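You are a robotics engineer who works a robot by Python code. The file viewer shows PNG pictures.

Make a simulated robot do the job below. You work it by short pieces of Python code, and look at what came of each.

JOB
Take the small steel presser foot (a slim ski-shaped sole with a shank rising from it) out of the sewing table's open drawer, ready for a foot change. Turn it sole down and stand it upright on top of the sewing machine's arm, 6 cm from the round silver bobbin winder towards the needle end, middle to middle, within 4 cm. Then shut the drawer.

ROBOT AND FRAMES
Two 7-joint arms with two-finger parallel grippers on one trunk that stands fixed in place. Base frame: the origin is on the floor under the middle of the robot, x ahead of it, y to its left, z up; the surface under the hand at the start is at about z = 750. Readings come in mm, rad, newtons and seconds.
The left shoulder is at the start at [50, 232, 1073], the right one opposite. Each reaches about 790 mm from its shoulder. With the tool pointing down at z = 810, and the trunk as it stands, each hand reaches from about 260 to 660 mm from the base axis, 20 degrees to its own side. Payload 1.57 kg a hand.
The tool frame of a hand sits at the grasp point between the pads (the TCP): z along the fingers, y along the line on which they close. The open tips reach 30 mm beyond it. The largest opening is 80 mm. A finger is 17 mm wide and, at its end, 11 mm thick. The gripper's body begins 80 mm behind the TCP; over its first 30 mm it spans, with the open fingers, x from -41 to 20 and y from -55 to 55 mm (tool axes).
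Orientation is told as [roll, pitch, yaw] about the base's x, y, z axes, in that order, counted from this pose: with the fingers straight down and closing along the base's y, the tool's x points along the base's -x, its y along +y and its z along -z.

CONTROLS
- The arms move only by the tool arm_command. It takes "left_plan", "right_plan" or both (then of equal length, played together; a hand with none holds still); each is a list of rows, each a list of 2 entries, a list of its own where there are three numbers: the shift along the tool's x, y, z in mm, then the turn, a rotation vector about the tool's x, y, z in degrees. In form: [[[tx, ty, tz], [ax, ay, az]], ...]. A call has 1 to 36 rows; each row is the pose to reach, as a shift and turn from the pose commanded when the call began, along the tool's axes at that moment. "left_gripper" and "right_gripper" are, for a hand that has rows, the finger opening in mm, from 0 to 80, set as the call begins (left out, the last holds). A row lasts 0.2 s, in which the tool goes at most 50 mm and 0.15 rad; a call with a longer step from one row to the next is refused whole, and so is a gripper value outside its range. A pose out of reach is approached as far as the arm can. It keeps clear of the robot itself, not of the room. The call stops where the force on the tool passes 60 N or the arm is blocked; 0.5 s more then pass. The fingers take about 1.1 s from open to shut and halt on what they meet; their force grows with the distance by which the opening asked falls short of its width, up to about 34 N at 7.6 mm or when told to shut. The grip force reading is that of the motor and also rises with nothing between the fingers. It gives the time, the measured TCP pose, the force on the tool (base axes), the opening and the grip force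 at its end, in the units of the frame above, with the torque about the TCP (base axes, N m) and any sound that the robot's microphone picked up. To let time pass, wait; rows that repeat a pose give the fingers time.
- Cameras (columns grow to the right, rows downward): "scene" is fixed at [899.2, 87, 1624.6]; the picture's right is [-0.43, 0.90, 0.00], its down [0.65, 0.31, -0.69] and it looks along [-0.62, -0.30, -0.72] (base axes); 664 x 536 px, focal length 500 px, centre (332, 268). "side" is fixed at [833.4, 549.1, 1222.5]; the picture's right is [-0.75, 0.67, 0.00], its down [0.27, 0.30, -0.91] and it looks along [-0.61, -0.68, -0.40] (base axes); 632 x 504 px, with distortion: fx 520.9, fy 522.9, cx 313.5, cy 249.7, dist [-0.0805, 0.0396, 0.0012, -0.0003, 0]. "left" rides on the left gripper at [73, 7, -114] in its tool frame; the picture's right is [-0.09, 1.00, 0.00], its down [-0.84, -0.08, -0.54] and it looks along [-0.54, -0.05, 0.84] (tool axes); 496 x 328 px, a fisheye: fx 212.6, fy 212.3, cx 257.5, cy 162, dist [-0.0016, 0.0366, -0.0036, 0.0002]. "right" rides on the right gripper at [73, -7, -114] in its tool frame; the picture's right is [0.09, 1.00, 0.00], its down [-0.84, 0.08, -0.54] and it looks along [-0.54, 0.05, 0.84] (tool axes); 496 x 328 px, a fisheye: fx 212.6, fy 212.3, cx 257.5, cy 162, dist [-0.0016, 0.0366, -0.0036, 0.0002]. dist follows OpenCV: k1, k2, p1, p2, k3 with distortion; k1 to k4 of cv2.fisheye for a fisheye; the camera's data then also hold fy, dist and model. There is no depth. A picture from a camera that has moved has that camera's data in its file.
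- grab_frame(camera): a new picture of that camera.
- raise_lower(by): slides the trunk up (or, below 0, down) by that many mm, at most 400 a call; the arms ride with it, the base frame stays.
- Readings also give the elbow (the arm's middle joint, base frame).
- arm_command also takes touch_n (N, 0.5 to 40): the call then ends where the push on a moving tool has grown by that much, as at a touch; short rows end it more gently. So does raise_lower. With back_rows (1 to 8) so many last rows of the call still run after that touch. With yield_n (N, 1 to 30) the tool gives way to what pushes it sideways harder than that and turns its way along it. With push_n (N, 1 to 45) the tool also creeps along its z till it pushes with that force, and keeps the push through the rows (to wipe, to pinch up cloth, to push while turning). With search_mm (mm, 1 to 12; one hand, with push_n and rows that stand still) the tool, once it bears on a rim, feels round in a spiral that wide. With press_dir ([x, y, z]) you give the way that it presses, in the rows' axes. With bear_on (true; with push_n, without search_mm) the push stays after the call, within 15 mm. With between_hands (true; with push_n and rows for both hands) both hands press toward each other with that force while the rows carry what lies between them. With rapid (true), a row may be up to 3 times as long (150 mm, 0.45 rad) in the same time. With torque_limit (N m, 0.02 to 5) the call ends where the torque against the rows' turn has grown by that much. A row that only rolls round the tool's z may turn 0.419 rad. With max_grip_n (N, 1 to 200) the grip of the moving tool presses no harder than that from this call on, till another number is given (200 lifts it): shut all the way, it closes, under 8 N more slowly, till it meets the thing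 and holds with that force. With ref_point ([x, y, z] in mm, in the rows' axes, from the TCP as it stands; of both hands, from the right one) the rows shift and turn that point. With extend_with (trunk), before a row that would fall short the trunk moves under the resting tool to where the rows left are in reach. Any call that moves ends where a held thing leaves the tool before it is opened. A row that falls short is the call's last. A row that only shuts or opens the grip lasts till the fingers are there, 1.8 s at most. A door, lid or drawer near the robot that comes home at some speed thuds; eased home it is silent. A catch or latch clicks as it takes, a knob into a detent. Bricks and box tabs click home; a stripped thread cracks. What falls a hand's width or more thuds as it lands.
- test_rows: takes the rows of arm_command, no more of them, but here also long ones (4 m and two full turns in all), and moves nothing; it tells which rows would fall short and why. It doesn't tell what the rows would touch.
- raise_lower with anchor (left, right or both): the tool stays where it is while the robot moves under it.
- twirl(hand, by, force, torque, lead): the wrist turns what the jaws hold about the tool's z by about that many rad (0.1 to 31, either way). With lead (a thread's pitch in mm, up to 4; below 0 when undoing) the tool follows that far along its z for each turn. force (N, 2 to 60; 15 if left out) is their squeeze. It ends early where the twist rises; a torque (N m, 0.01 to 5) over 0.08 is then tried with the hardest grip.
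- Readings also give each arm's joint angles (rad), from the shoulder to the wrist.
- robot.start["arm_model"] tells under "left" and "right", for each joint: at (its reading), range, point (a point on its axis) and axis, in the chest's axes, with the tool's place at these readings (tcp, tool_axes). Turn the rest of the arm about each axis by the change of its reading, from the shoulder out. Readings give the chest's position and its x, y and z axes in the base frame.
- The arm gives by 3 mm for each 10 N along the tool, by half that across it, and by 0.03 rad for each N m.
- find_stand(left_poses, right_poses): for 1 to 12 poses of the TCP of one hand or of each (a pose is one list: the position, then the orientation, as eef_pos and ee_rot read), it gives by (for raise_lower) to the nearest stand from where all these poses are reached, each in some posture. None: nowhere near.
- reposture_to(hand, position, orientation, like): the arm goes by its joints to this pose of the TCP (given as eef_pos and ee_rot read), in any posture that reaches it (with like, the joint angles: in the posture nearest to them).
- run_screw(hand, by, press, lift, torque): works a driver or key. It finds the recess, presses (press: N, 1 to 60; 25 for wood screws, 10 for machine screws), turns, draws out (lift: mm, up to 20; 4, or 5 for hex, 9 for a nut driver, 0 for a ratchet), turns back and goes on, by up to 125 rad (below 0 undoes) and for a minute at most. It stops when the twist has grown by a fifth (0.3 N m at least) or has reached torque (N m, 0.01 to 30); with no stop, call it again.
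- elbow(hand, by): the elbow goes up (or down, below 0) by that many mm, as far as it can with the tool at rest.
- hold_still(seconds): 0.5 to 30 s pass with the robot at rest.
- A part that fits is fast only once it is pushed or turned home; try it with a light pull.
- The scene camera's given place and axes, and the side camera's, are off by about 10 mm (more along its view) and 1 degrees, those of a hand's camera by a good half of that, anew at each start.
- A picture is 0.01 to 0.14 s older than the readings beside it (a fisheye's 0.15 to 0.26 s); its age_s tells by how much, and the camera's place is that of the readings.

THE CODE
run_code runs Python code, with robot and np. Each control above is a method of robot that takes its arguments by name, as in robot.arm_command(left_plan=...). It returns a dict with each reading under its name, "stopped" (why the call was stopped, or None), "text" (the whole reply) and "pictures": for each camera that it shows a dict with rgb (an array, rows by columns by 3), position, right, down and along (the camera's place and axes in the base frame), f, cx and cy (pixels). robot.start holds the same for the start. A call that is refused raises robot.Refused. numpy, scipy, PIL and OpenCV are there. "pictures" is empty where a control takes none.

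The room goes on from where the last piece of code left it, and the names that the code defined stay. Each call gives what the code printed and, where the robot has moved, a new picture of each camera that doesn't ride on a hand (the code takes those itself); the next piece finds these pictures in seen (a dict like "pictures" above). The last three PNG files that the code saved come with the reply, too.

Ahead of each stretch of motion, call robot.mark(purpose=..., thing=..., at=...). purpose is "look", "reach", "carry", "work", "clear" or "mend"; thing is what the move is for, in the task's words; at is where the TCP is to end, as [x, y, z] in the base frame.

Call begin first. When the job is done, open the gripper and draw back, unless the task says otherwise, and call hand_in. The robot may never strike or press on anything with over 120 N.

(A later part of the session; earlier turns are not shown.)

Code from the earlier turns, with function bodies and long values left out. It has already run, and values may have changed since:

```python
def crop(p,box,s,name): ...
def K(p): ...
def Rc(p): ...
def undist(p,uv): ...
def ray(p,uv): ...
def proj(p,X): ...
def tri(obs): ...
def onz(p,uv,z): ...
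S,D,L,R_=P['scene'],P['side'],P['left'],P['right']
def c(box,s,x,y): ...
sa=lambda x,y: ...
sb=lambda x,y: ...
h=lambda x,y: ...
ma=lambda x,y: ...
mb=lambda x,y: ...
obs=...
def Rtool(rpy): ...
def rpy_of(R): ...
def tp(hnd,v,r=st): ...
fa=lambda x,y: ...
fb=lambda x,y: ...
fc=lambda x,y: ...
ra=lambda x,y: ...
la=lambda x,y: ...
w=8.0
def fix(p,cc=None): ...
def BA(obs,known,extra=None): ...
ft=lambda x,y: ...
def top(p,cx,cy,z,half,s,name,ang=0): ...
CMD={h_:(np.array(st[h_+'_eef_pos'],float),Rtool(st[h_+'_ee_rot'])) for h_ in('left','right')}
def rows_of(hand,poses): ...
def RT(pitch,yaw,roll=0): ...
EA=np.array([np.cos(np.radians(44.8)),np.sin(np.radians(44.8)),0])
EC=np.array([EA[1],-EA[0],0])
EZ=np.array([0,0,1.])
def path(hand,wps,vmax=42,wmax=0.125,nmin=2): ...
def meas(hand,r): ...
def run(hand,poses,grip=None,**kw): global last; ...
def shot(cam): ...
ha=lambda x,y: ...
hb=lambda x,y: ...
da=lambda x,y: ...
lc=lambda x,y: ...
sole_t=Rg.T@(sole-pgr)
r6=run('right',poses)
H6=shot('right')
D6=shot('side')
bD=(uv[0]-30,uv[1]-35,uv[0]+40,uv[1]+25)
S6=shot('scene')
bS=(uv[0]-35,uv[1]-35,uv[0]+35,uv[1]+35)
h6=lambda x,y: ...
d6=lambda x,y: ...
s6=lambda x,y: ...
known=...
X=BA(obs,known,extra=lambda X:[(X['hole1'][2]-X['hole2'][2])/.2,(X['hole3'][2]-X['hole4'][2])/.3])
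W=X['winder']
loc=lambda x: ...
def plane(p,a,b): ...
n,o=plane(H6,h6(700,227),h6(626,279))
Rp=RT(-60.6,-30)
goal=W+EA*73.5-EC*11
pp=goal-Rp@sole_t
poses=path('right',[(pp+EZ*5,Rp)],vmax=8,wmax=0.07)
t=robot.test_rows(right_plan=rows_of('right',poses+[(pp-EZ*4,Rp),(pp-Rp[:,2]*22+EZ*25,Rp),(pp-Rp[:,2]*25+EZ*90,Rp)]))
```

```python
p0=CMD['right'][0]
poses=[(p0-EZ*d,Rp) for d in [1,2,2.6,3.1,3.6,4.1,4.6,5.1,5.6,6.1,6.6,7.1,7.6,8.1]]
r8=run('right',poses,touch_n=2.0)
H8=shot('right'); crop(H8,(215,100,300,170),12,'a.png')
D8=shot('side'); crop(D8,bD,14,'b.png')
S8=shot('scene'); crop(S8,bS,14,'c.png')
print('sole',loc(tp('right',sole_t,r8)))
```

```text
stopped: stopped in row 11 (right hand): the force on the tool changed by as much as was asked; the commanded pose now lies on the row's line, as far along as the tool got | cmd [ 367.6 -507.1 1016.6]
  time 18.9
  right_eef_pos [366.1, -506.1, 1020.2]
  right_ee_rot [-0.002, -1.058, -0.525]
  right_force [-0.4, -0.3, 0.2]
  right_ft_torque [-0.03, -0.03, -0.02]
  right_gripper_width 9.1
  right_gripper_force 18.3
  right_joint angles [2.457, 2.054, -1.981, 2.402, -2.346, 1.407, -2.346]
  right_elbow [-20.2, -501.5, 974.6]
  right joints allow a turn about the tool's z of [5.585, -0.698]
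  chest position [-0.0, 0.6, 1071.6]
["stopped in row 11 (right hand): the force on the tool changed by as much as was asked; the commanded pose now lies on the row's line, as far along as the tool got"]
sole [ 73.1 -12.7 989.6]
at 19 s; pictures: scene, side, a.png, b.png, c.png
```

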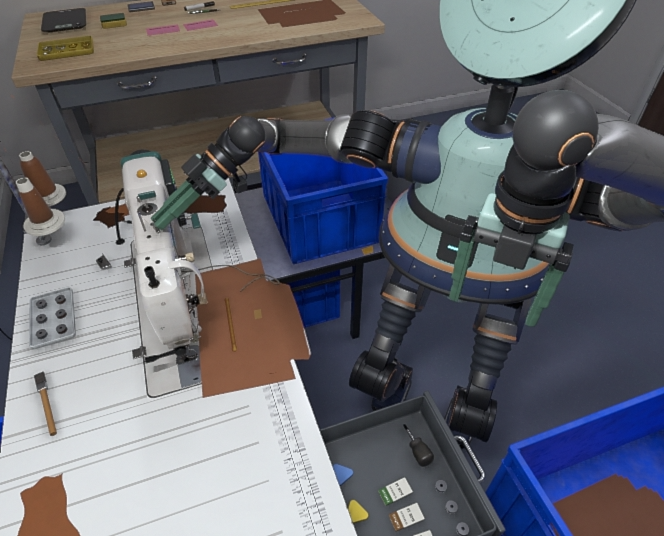

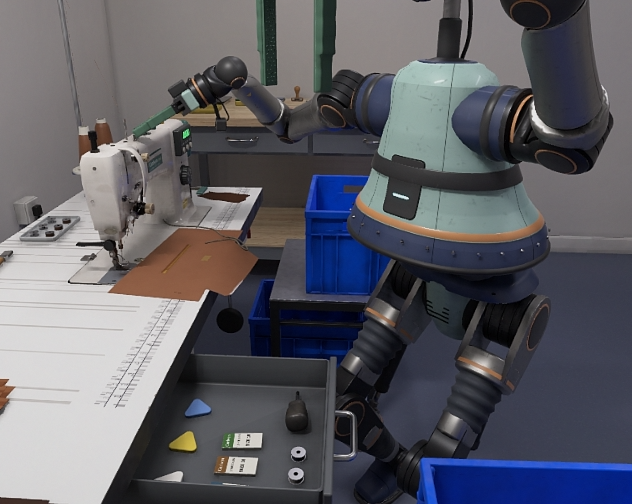

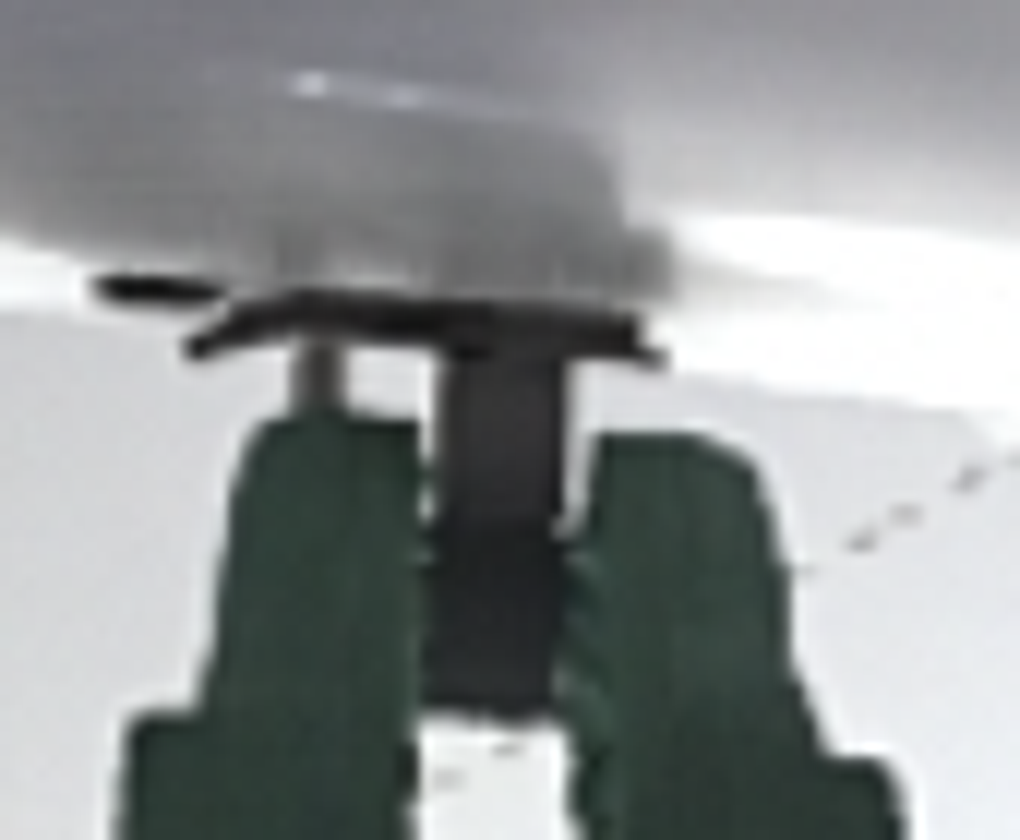

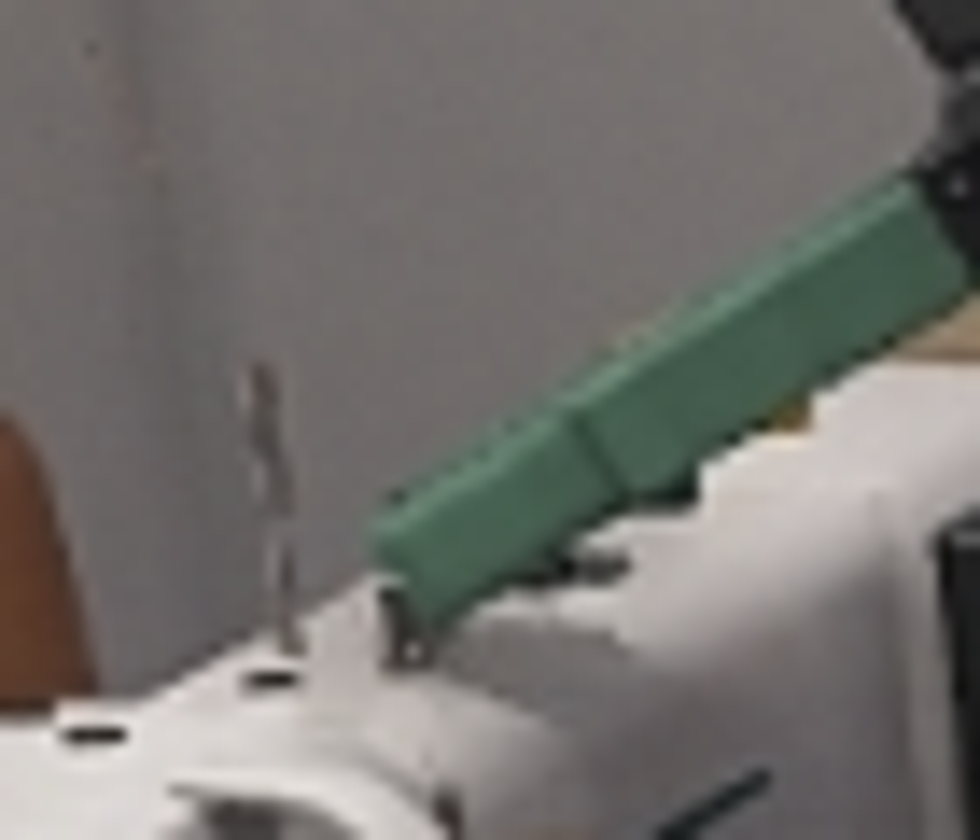

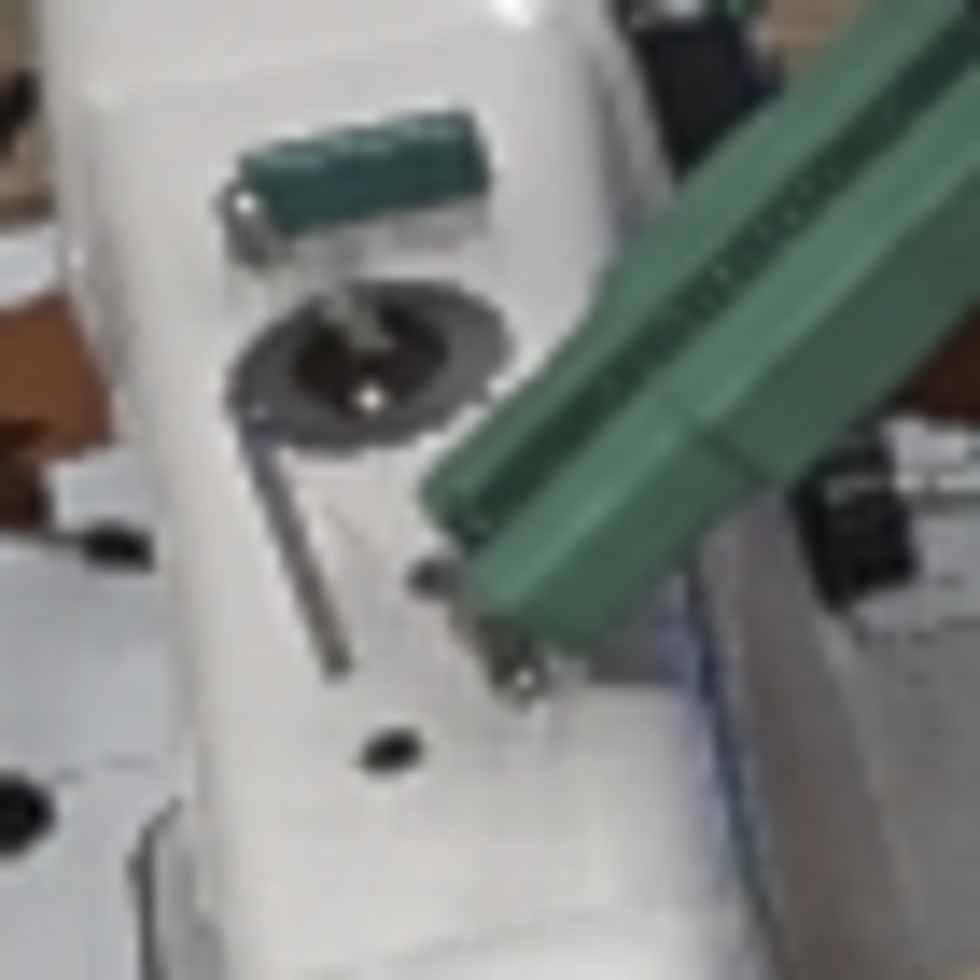

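```python
p0,Rq=CMD['right']
r9=run('right',[(p0-EZ*0.5+EC*0.6,Rq),(p0-EZ*0.9+EC*0.8,Rq),(p0-EZ*0.9+EC*0.8,Rq),(p0-EZ*0.9+EC*0.8,Rq)])
print(r9['text'])
H9=shot('right'); crop(H9,(215,100,300,170),12,'a.png')
print('sole',loc(tp('right',sole_t,r9)))
```

```text
stopped: None | cmd [ 366.7 -506.7 1019.3]
  time 19.8
  right_eef_pos [367.0, -507.1, 1019.4]
  right_ee_rot [-0.003, -1.061, -0.524]
  right_force [-1.1, -1.0, 2.5]
  right_mean force [0.07, -0.41, 2.7]
  right_ft_torque [-0.08, -0.07, 0.01]
  right_gripper_width 9.1
  right_gripper_force 18.2
  right_joint angles [2.456, 2.051, -1.984, 2.4, -2.351, 1.401, -2.342]
  right_elbow [-18.8, -500.5, 973.8]
  right joints allow a turn about the tool's z of [5.585, -0.698]
  chest position [-0.1, 0.6, 1071.6]
[]
time: 19.8
left_eef_pos: [457.3, 94.1, 1180.1]
left_ee_rot: [0.0, 0.001, 0.0]
left_force: [0.2, 0.2, -0.5]
left_mean force: [-0.08, -0.11, 0.07]
left_ft_torque: [-0.01, 0.0, 0.0]
left_gripper_width: 79.9
left_gripper_force: 0.1
left_joint angles: [2.267, 0.197, -1.649, 0.935, -1.028, 2.012, -2.306]
left_elbow: [274.6, 268.9, 1259.9]
right_eef_pos: [367.0, -507.1, 1019.4]
right_ee_rot: [-0.003, -1.061, -0.524]
right_force: [-1.1, -1.0, 2.5]
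right_mean force: [0.07, -0.41, 2.7]
right_ft_torque: [-0.08, -0.07, 0.01]
right_gripper_width: 9.1
right_gripper_force: 18.2
right_joint angles: [2.456, 2.051, -1.984, 2.4, -2.351, 1.401, -2.342]
right_elbow: [-18.8, -500.5, 973.8]
right joints allow a turn about the tool's z of: [5.585, -0.698]
trunk travel left (down, up): [-241.0, 202.0]
chest position: [-0.1, 0.6, 1071.6]
chest axes: [[1.0, 0.0, 0.0002], [0.0, 1.0, -0.0002], [-0.0002, 0.0002, 1.0]]
sole [ 73.  -11.3 988.8]
at 20 s; pictures: scene, side, a.png
```

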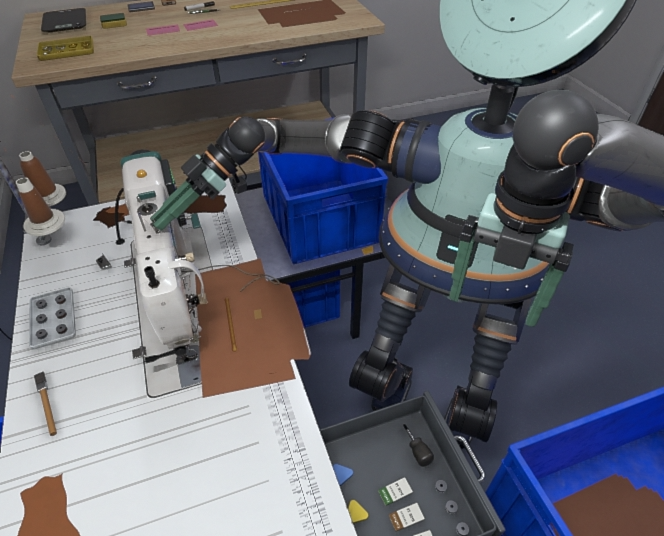

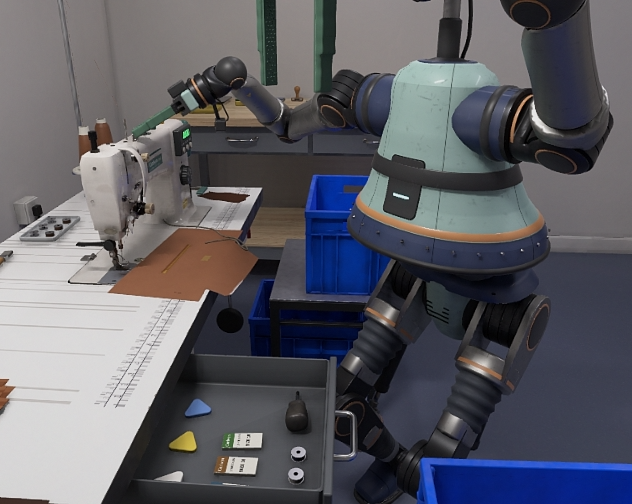

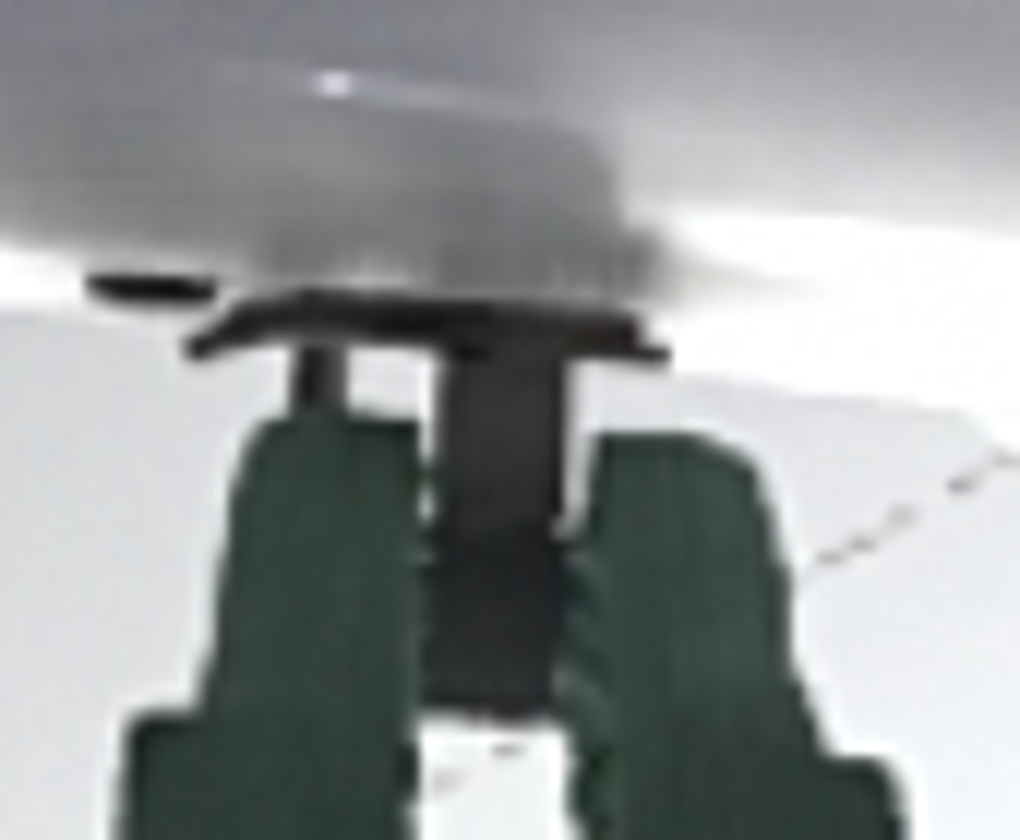

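```python
p0,Rq=CMD['right']
back=p0-Rq[:,2]*25+EZ*95+EA*30
robot.mark(purpose='clear',thing='presser foot',at=back.tolist())
r10=run('right',[(p0,Rq)],grip=18)
H10=shot('right'); crop(H10,(215,100,300,170),12,'a.png')
D10=shot('side'); crop(D10,bD,14,'b.png')
S10=shot('scene'); crop(S10,bS,14,'c.png')
```

```text
stopped: None | cmd [ 366.7 -506.7 1019.3]
  time 20.4
  right_eef_pos [366.8, -508.3, 1018.2]
  right_ee_rot [-0.003, -1.06, -0.523]
  right_force [-0.4, -0.2, -0.4]
  right_mean force [-0.29, 0.22, 1.51]
  right_ft_torque [0.04, -0.03, 0.01]
  right_gripper_width 18.1
  right_gripper_force 0.1
  right_joint angles [2.454, 2.054, -1.988, 2.398, -2.354, 1.396, -2.344]
  right_elbow [-20.0, -503.2, 972.0]
  right joints allow a turn about the tool's z of [5.585, -0.698]
  chest position [-0.0, 0.5, 1071.6]
[]
at 20 s; pictures: scene, side, a.png, b.png, c.png
```

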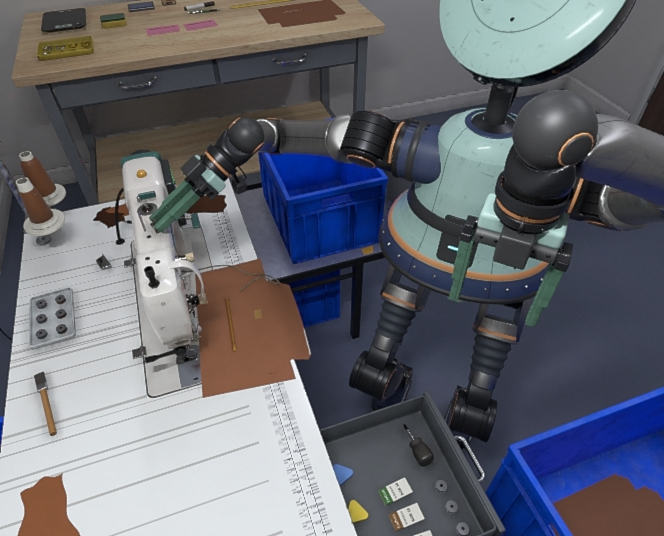

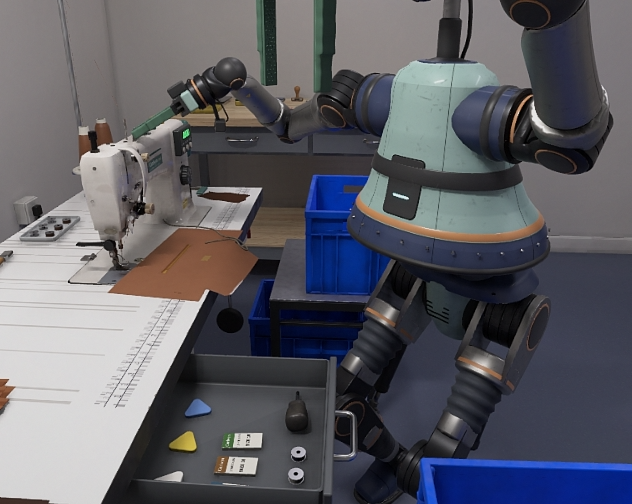

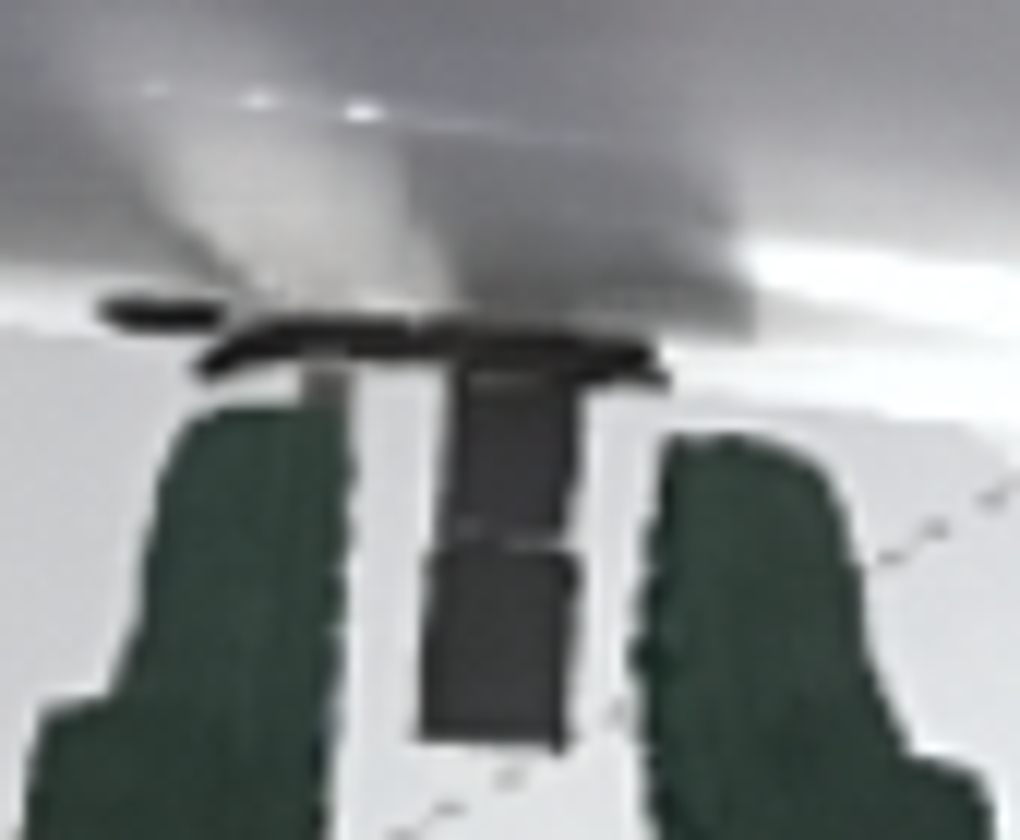

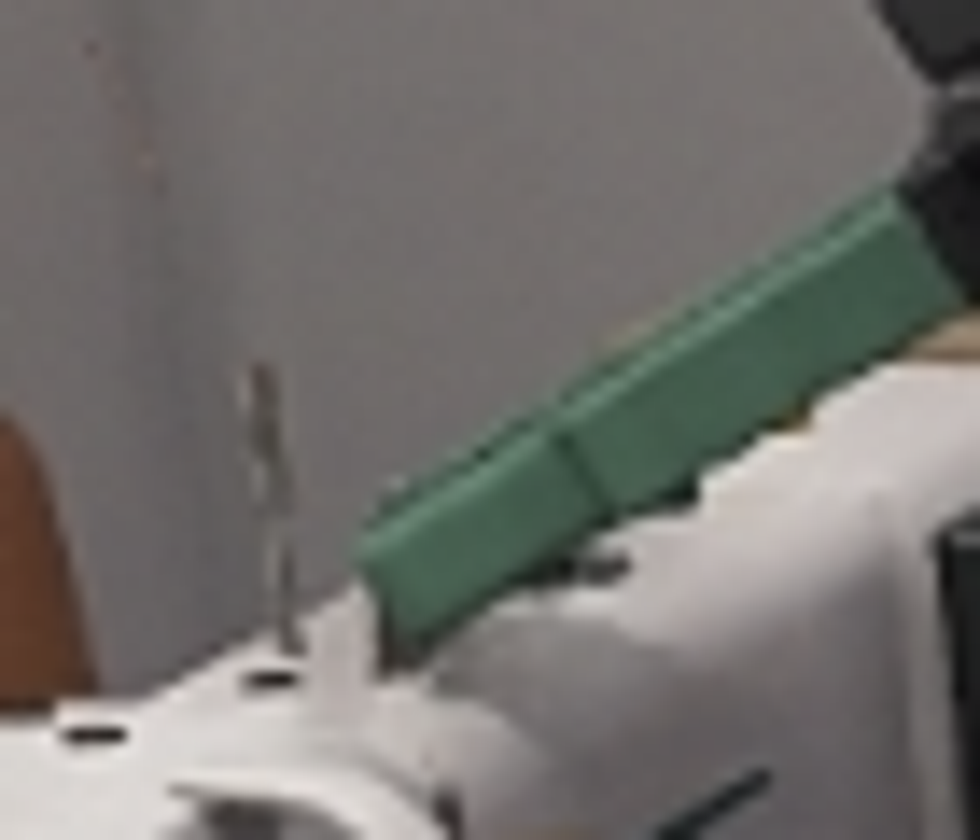

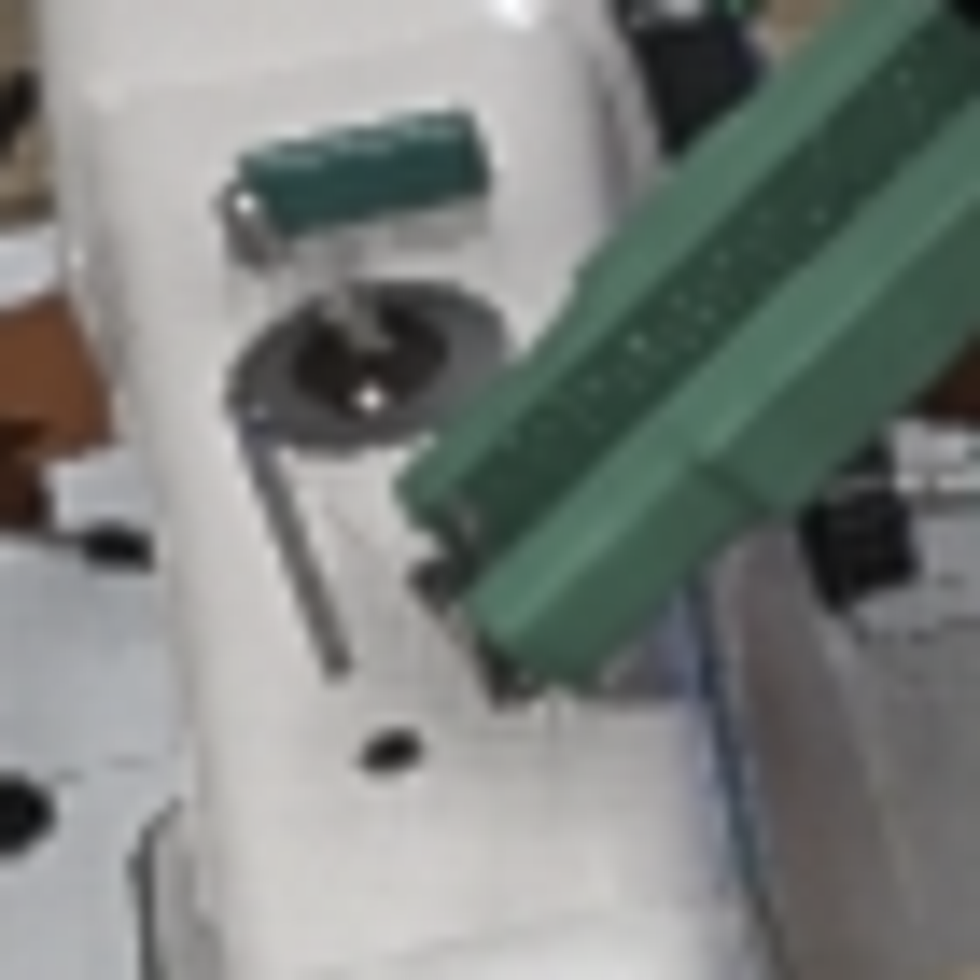

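```python
p0,Rq=CMD['right']
up=p0-Rq[:,2]*18+EZ*27
back=np.array([365,-410,1125.]); Rb=RT(-35,-25)
t=robot.test_rows(right_plan=rows_of('right',[(up,Rq),(back,Rb)])); print(t['text'])
if 'every row is in reach' in t['text']:
    robot.mark(purpose='clear',thing='presser foot',at=back.tolist())
    run('right',path('right',[(up,Rq)],vmax=12))
    H11=shot('right'); crop(H11,(170,50,320,170),7,'a.png')
    r11=run('right',path('right',[(back,Rb)],vmax=32),grip=80)
    D11=shot('side'); crop(D11,bD,14,'b.png')
    S11=shot('scene'); crop(S11,bS,14,'c.png')
```

```text
every row is in reach
stopped: None | cmd [ 353.1 -498.8 1055.1]
  time 21.9
  right_eef_pos [352.6, -500.0, 1054.0]
  right_ee_rot [-0.003, -1.06, -0.523]
  right_force [0.7, -0.3, -0.9]
  right_ft_torque [0.0, -0.01, 0.0]
  right_gripper_width 18.1
  right_gripper_force 0.0
  right_joint angles [2.475, 2.0, -1.848, 2.417, -2.229, 1.518, -2.354]
  right_elbow [-9.4, -508.7, 985.3]
  right joints allow a turn about the tool's z of [5.411, -0.698]
  chest position [-0.0, 0.5, 1071.6]
[]
stopped: None | cmd [ 365. -410. 1125.]
  time 23.5
  right_eef_pos [366.0, -411.2, 1124.9]
  right_ee_rot [0.003, -0.606, -0.437]
  right_force [0.2, 0.3, -0.5]
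  right_ft_torque [0.02, 0.03, -0.03]
  right_gripper_width 79.6
  right_gripper_force 0.1
  right_joint angles [2.51, 1.407, -1.693, 2.066, -1.595, 1.906, -2.154]
  right_elbow [93.4, -519.7, 1127.7]
  right joints allow a turn about the tool's z of [5.061, -0.698]
  chest position [0.1, 0.5, 1071.6]
[]
at 24 s; pictures: scene, side, a.png, b.png, c.png
```

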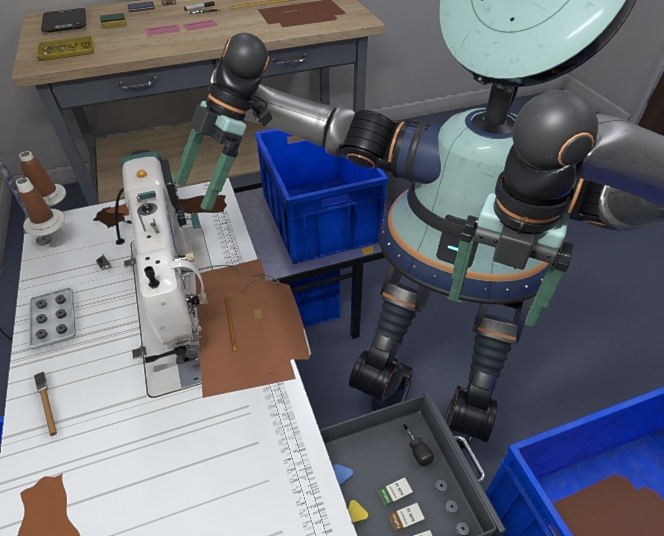

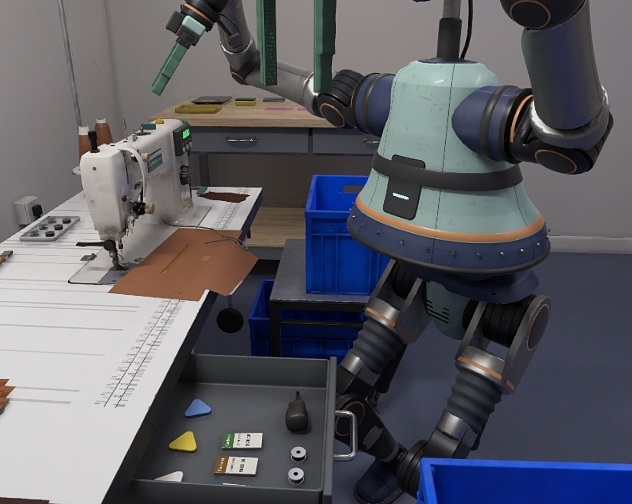

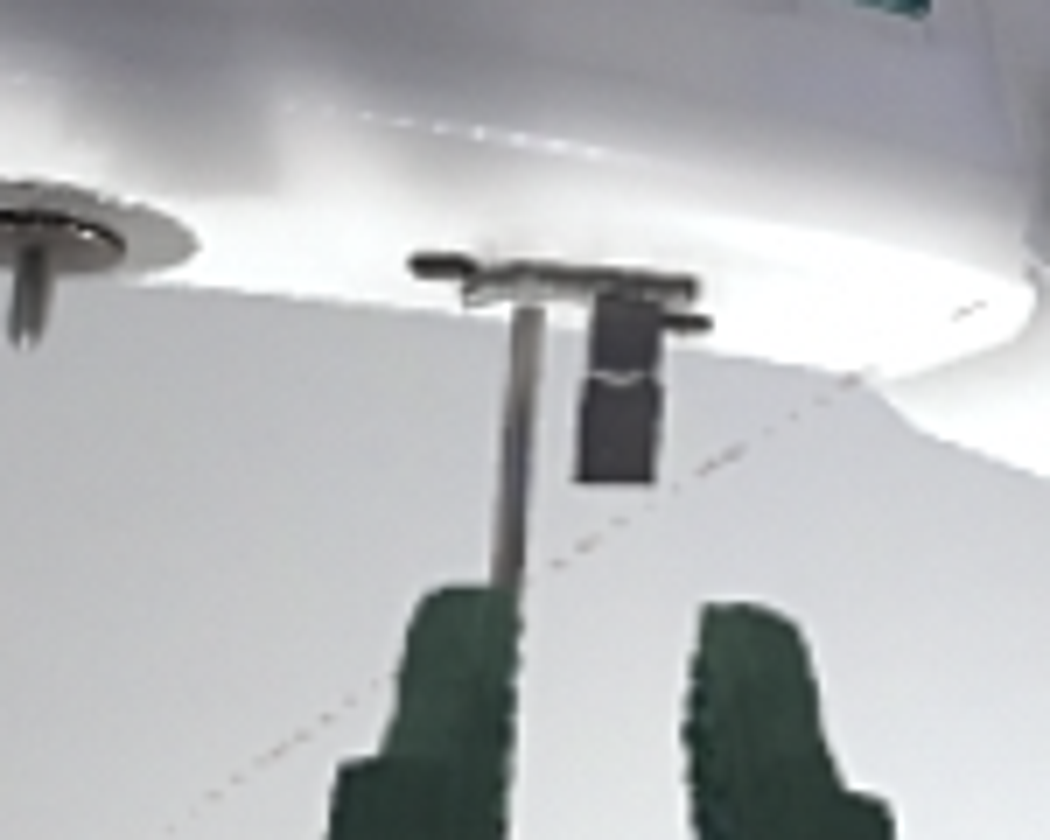

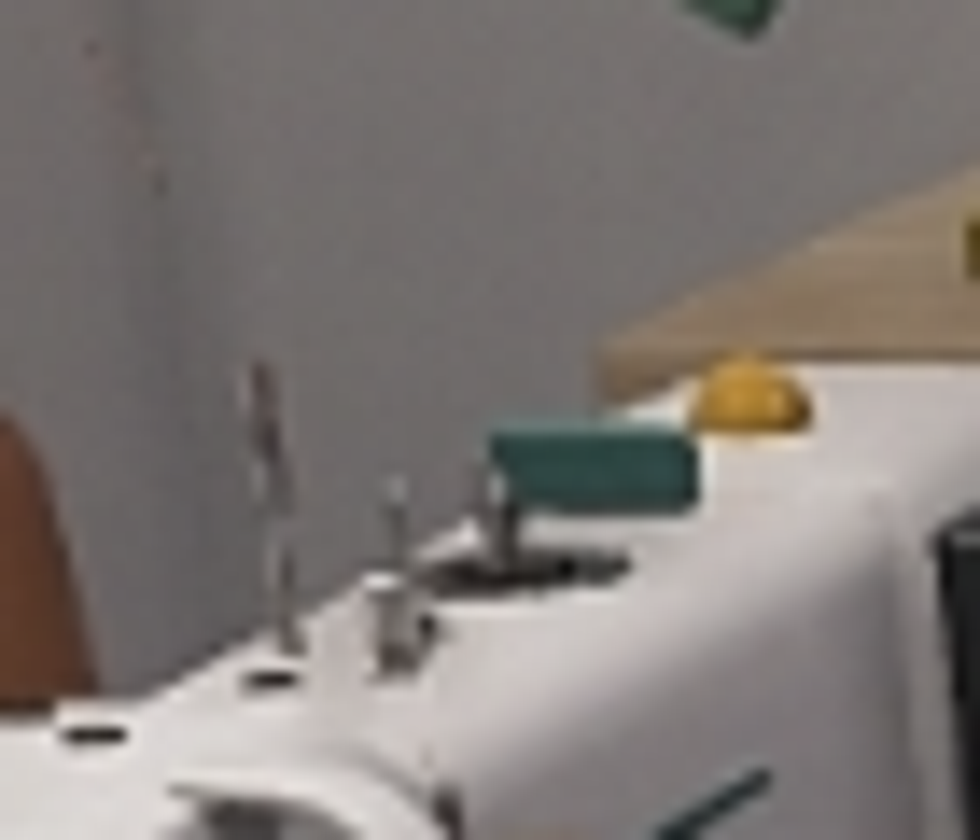

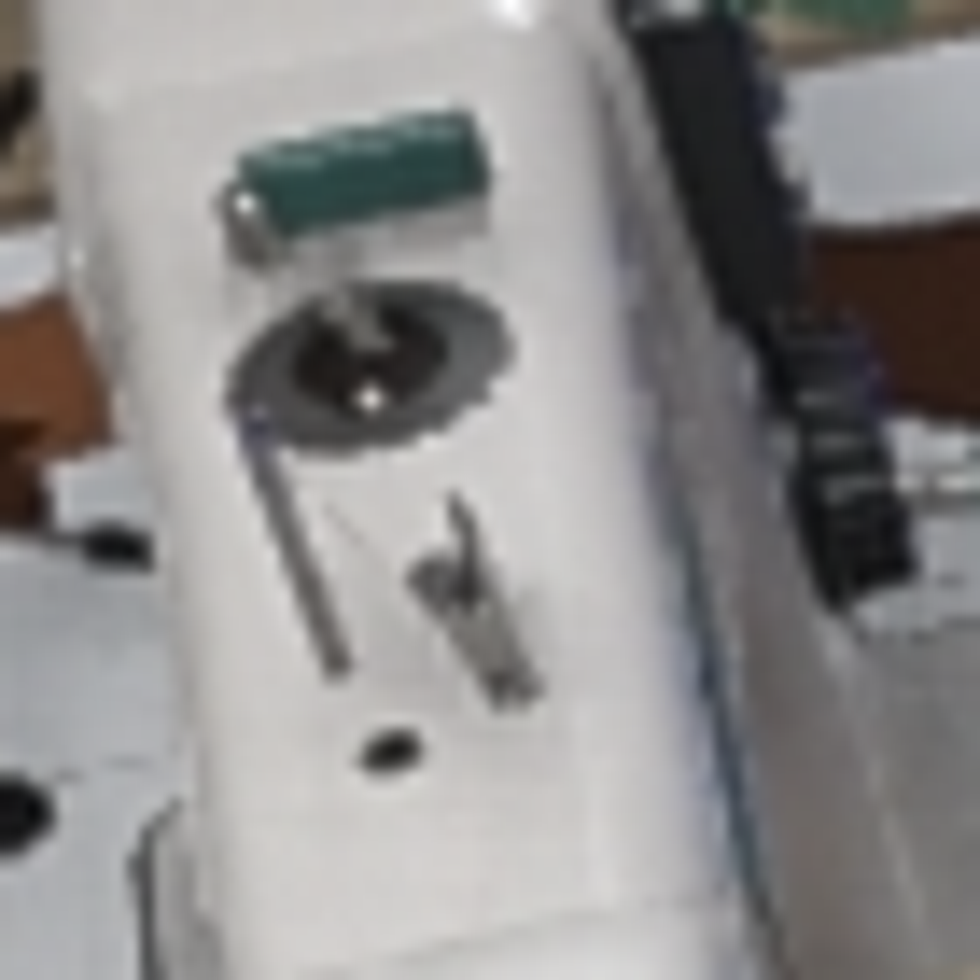

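```python
h11=lambda x,y:c((170,50),7,x,y)
for n_,o_ in dict(heel=[(S11,s6(514,693)),(D11,d6(398,665)),(H11,h11(697,292))],top=[(S11,s6(456,505)),(D11,d6(395,485)),(H11,h11(615,483))]).items():
    x,e=tri([(fix(p),uv) for p,uv in o_]); print(n_,loc(x),e)
crop(S11,(430,400,570,536),7,'a.png'); crop(D11,(310,395,460,504),7,'b.png')
L11=shot('left'); crop(L11,(240,0,390,110),7,'c.png')
```

```text
heel [ 81.9 -13.1 992.5] [array([ 0.2, -0.3]), array([-0.4, -0.3]), array([ 0.3, -1.1])]
top [  73.1  -12.6 1018.1] [array([ 0.1, -0.1]), array([-0.3, -0.5]), array([ 0.3, -1.3])]
at 24 s; pictures: a.png, b.png, c.png
```

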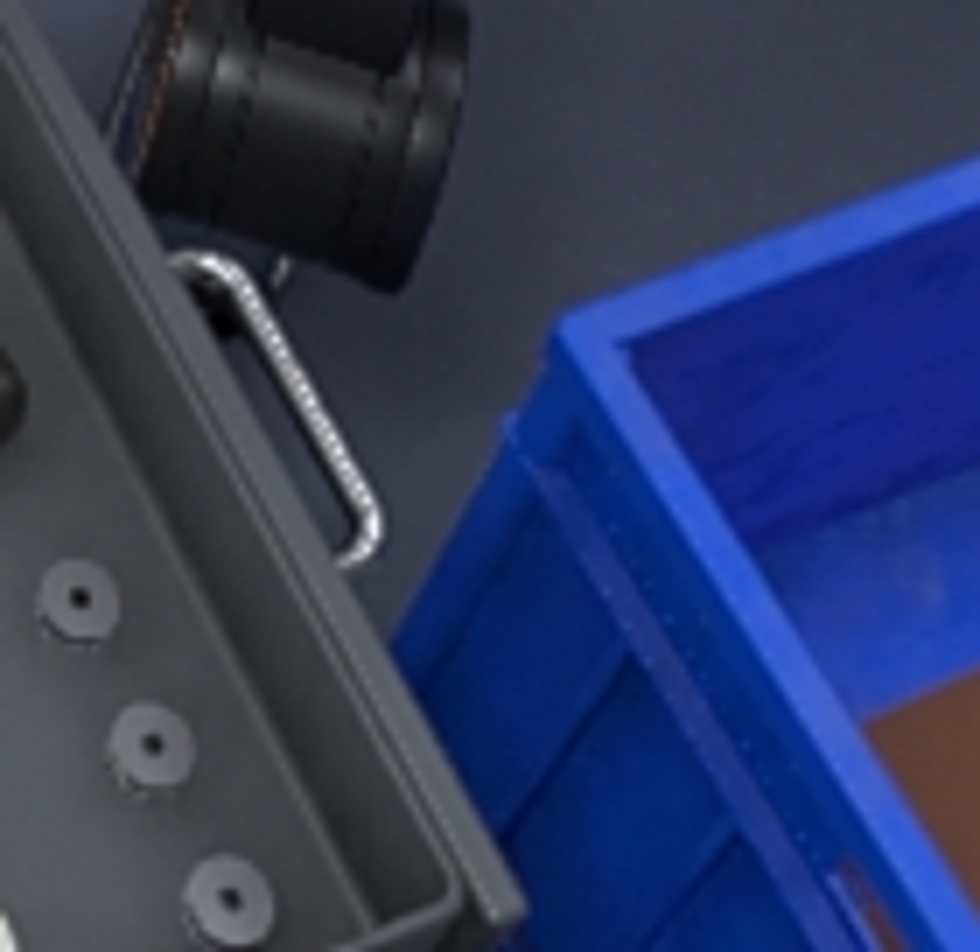

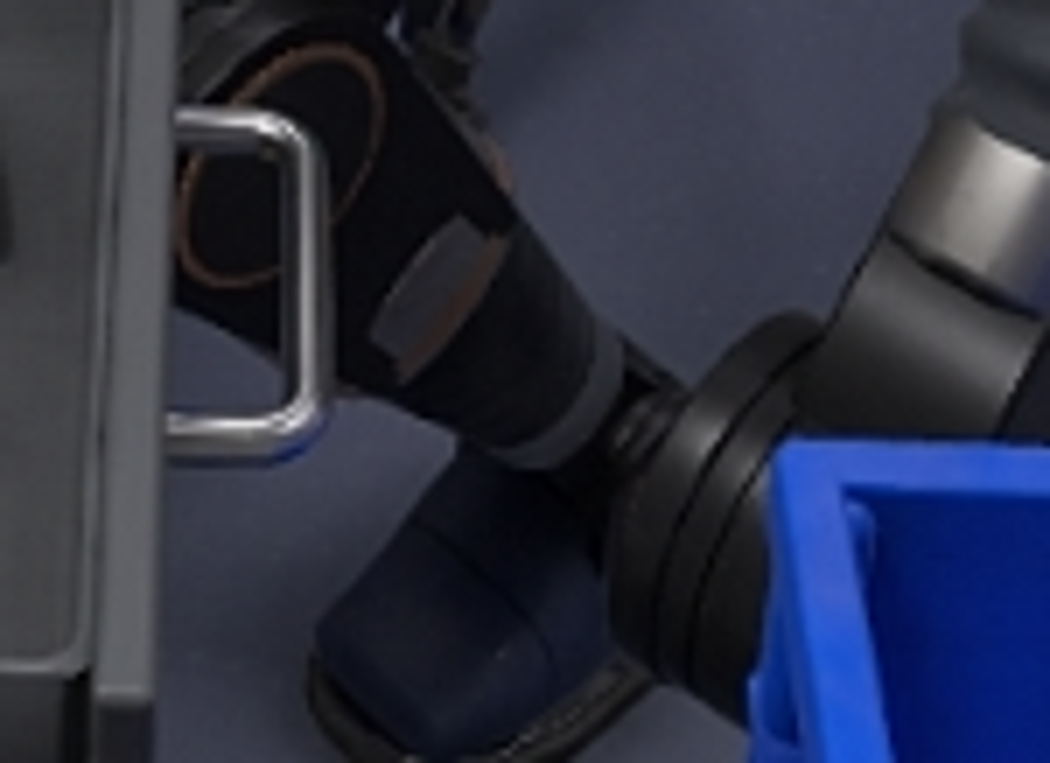

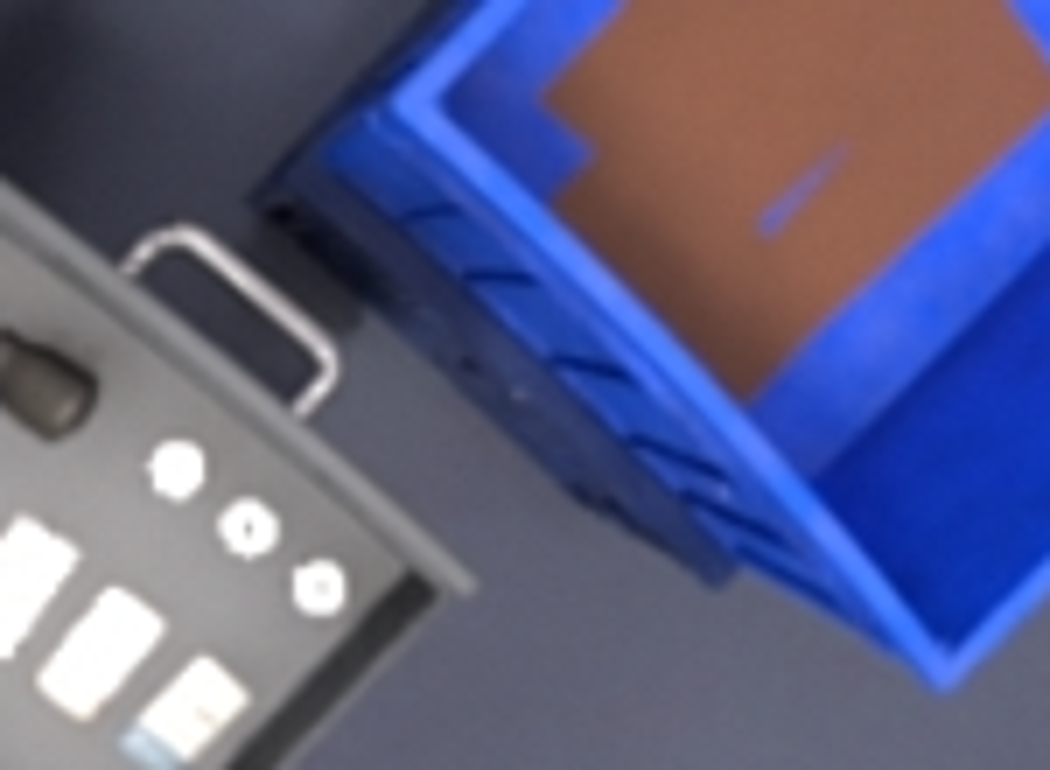

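```python
qa=lambda x,y:c((430,400),7,x,y); qb=lambda x,y:c((310,395),7,x,y); qc=lambda x,y:c((240,0),7,x,y)
ab=lambda x:np.array([x@EA,x@EC,x[2]])
Y={}
for n_,o_ in dict(crate=[(S11,qa(560,322)),(D11,qb(778,442)),(L11,qc(390,98))],h1=[(S11,qa(222,266)),(D11,qb(292,137)),(L11,qc(177,235))],h2=[(S11,qa(372,537)),(D11,qb(293,426)),(L11,qc(330,365))],fl=[(S11,qa(525,912)),(D11,qb(153,697)),(L11,qc(478,582))]).items():
    Y[n_],e=tri([(fix(p),uv) for p,uv in o_]); print(n_,Y[n_],ab(Y[n_]),e)
print(ab(X['front_r']),ab(X['front_l']),[ab(onz(fix(S),uv,750)) for uv in [(298,365),(321,431),(357,535),(236,193)]])
Hc=(Y['h1']+Y['h2'])/2; print(ab(Hc))
for pit in(-50,-60,-65):
    Rd=RT(pit,-45.2)
    tipc=Hc-EC*2.5-Rd[:,2]*4.5
    pc=tipc-Rd[:,2]*30
    ps=pc-EC*20+EZ*5
    t=robot.test_rows(left_plan=rows_of('left',[(np.array([385,170,900.]),RT(pit*.55,-27)),(ps,Rd),(pc,Rd),(pc+EC*150,Rd),(pc+EC*300,Rd),(pc+EC*170+EZ*130,Rd)]))
    print(pit,ps,'cam',ab(ps+Rd@[73,7,-114]),t['text'])
```

```text
crate [317.4 218.  619.1] [378.8  68.9 619.1] [array([-0.7, -0.3]), array([0.5, 0.1]), array([0.3, 0.2])]
h1 [373.5 121.9 673.3] [350.9 176.7 673.3] [array([-0.4,  0. ]), array([-0.1, -0.1]), array([ 0.3, -0.2])]
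h2 [430.2 178.7 670.3] [431.2 176.4 670.3] [array([-0.6,  0.3]), array([-0.1, -0.4]), array([ 0.4, -0.3])]
fl [518.2 229.9 703.8] [529.7 202.  703.8] [array([-0.7, -0.8]), array([-0.7,  0.5]), array([ 0.6, -0.1])]
[252.3 207.8 706.5] [529.5 205.9 703.5] [array([131.8, 443.5, 750. ]), array([282.6, 444.4, 750. ]), array([468.2, 445.9, 750. ]), array([-477.2,  445.5,  750. ])]
[391.1 176.5 671.8]
-50 [367.4 185.  699. ] cam [398.1  -6.6 716.3] every row is in reach
-60 [365.  187.5 694. ] cam [398.1 -11.1 687.8] every row is in reach
-65 [364.  188.4 691.4] cam [398.1 -11.4 673.4] every row is in reach
at 24 s; pictures: scene, side
```

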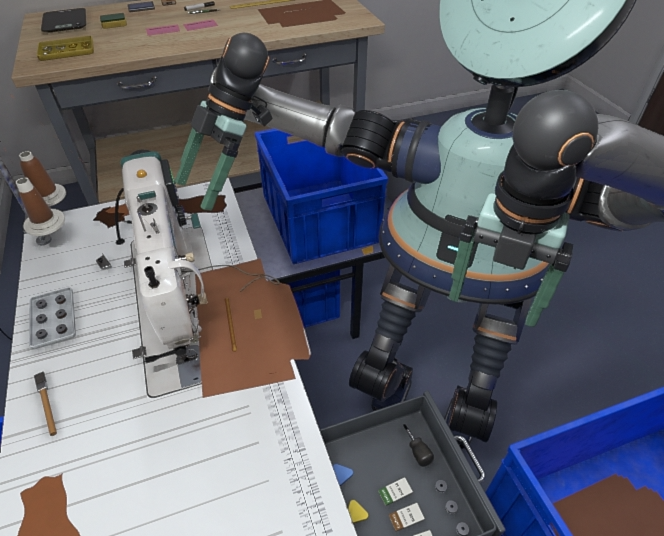

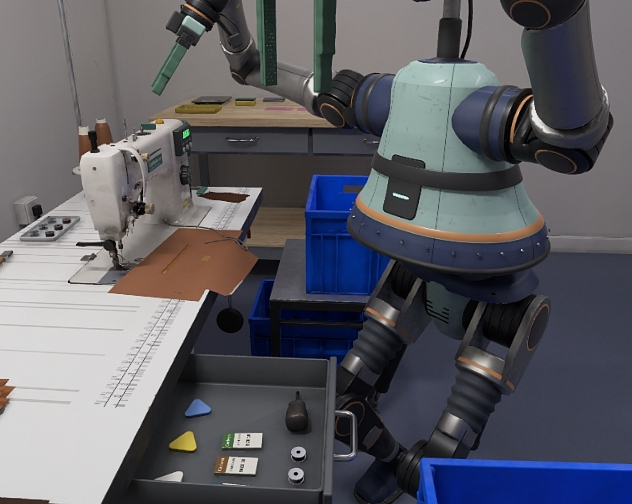

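```python
Rd=RT(-60,-45.2)
Hb=Hc-EC*2.5; Hb[2]=671
pc=Hb-Rd[:,2]*34.5
ps=pc-EC*15
poses=path('left',[(np.array([378,176,890.]),RT(-38,-30)),(ps,Rd)])
print([ab(p+R[:,2]*30).round().tolist() for p,R in poses[-7:]])
t=robot.test_rows(left_plan=rows_of('left',poses+[(pc,Rd),(pc+EC*300,Rd)])); print(t['text'])
if 'every row is in reach' in t['text']:
    robot.mark(purpose='reach',thing='drawer',at=pc.tolist())
    r12=run('left',poses,grip=14)
    L12=shot('left'); crop(L12,(0,0,496,328),2,'a.png')
    D12=shot('side'); crop(D12,(310,375,460,484),7,'b.png')
    S12=shot('scene'); crop(S12,(430,400,570,536),7,'c.png')
```

```text
[[397.0, 158.0, 853.0], [396.0, 154.0, 812.0], [395.0, 153.0, 771.0], [393.0, 154.0, 730.0], [392.0, 154.0, 699.0], [391.0, 155.0, 680.0], [391.0, 155.0, 673.0]]
every row is in reach
stopped: None | cmd [368.5 183.9 688.3]
  time 28.5
  left_eef_pos [369.8, 183.9, 687.6]
  left_ee_rot [0.006, -1.052, -0.801]
  left_force [-0.3, -0.4, -0.4]
  left_ft_torque [-0.01, 0.02, 0.02]
  left_gripper_width 14.3
  left_gripper_force 0.0
  left_joint angles [-0.002, 1.114, -0.841, 1.99, -2.862, 0.082, -2.683]
  left_elbow [65.1, 491.3, 930.0]
  left joints allow a turn about the tool's z of [0.349, -6.283]
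  chest position [-0.0, 0.5, 1071.8]
[]
at 28 s; pictures: scene, side, a.png, b.png, c.png
```

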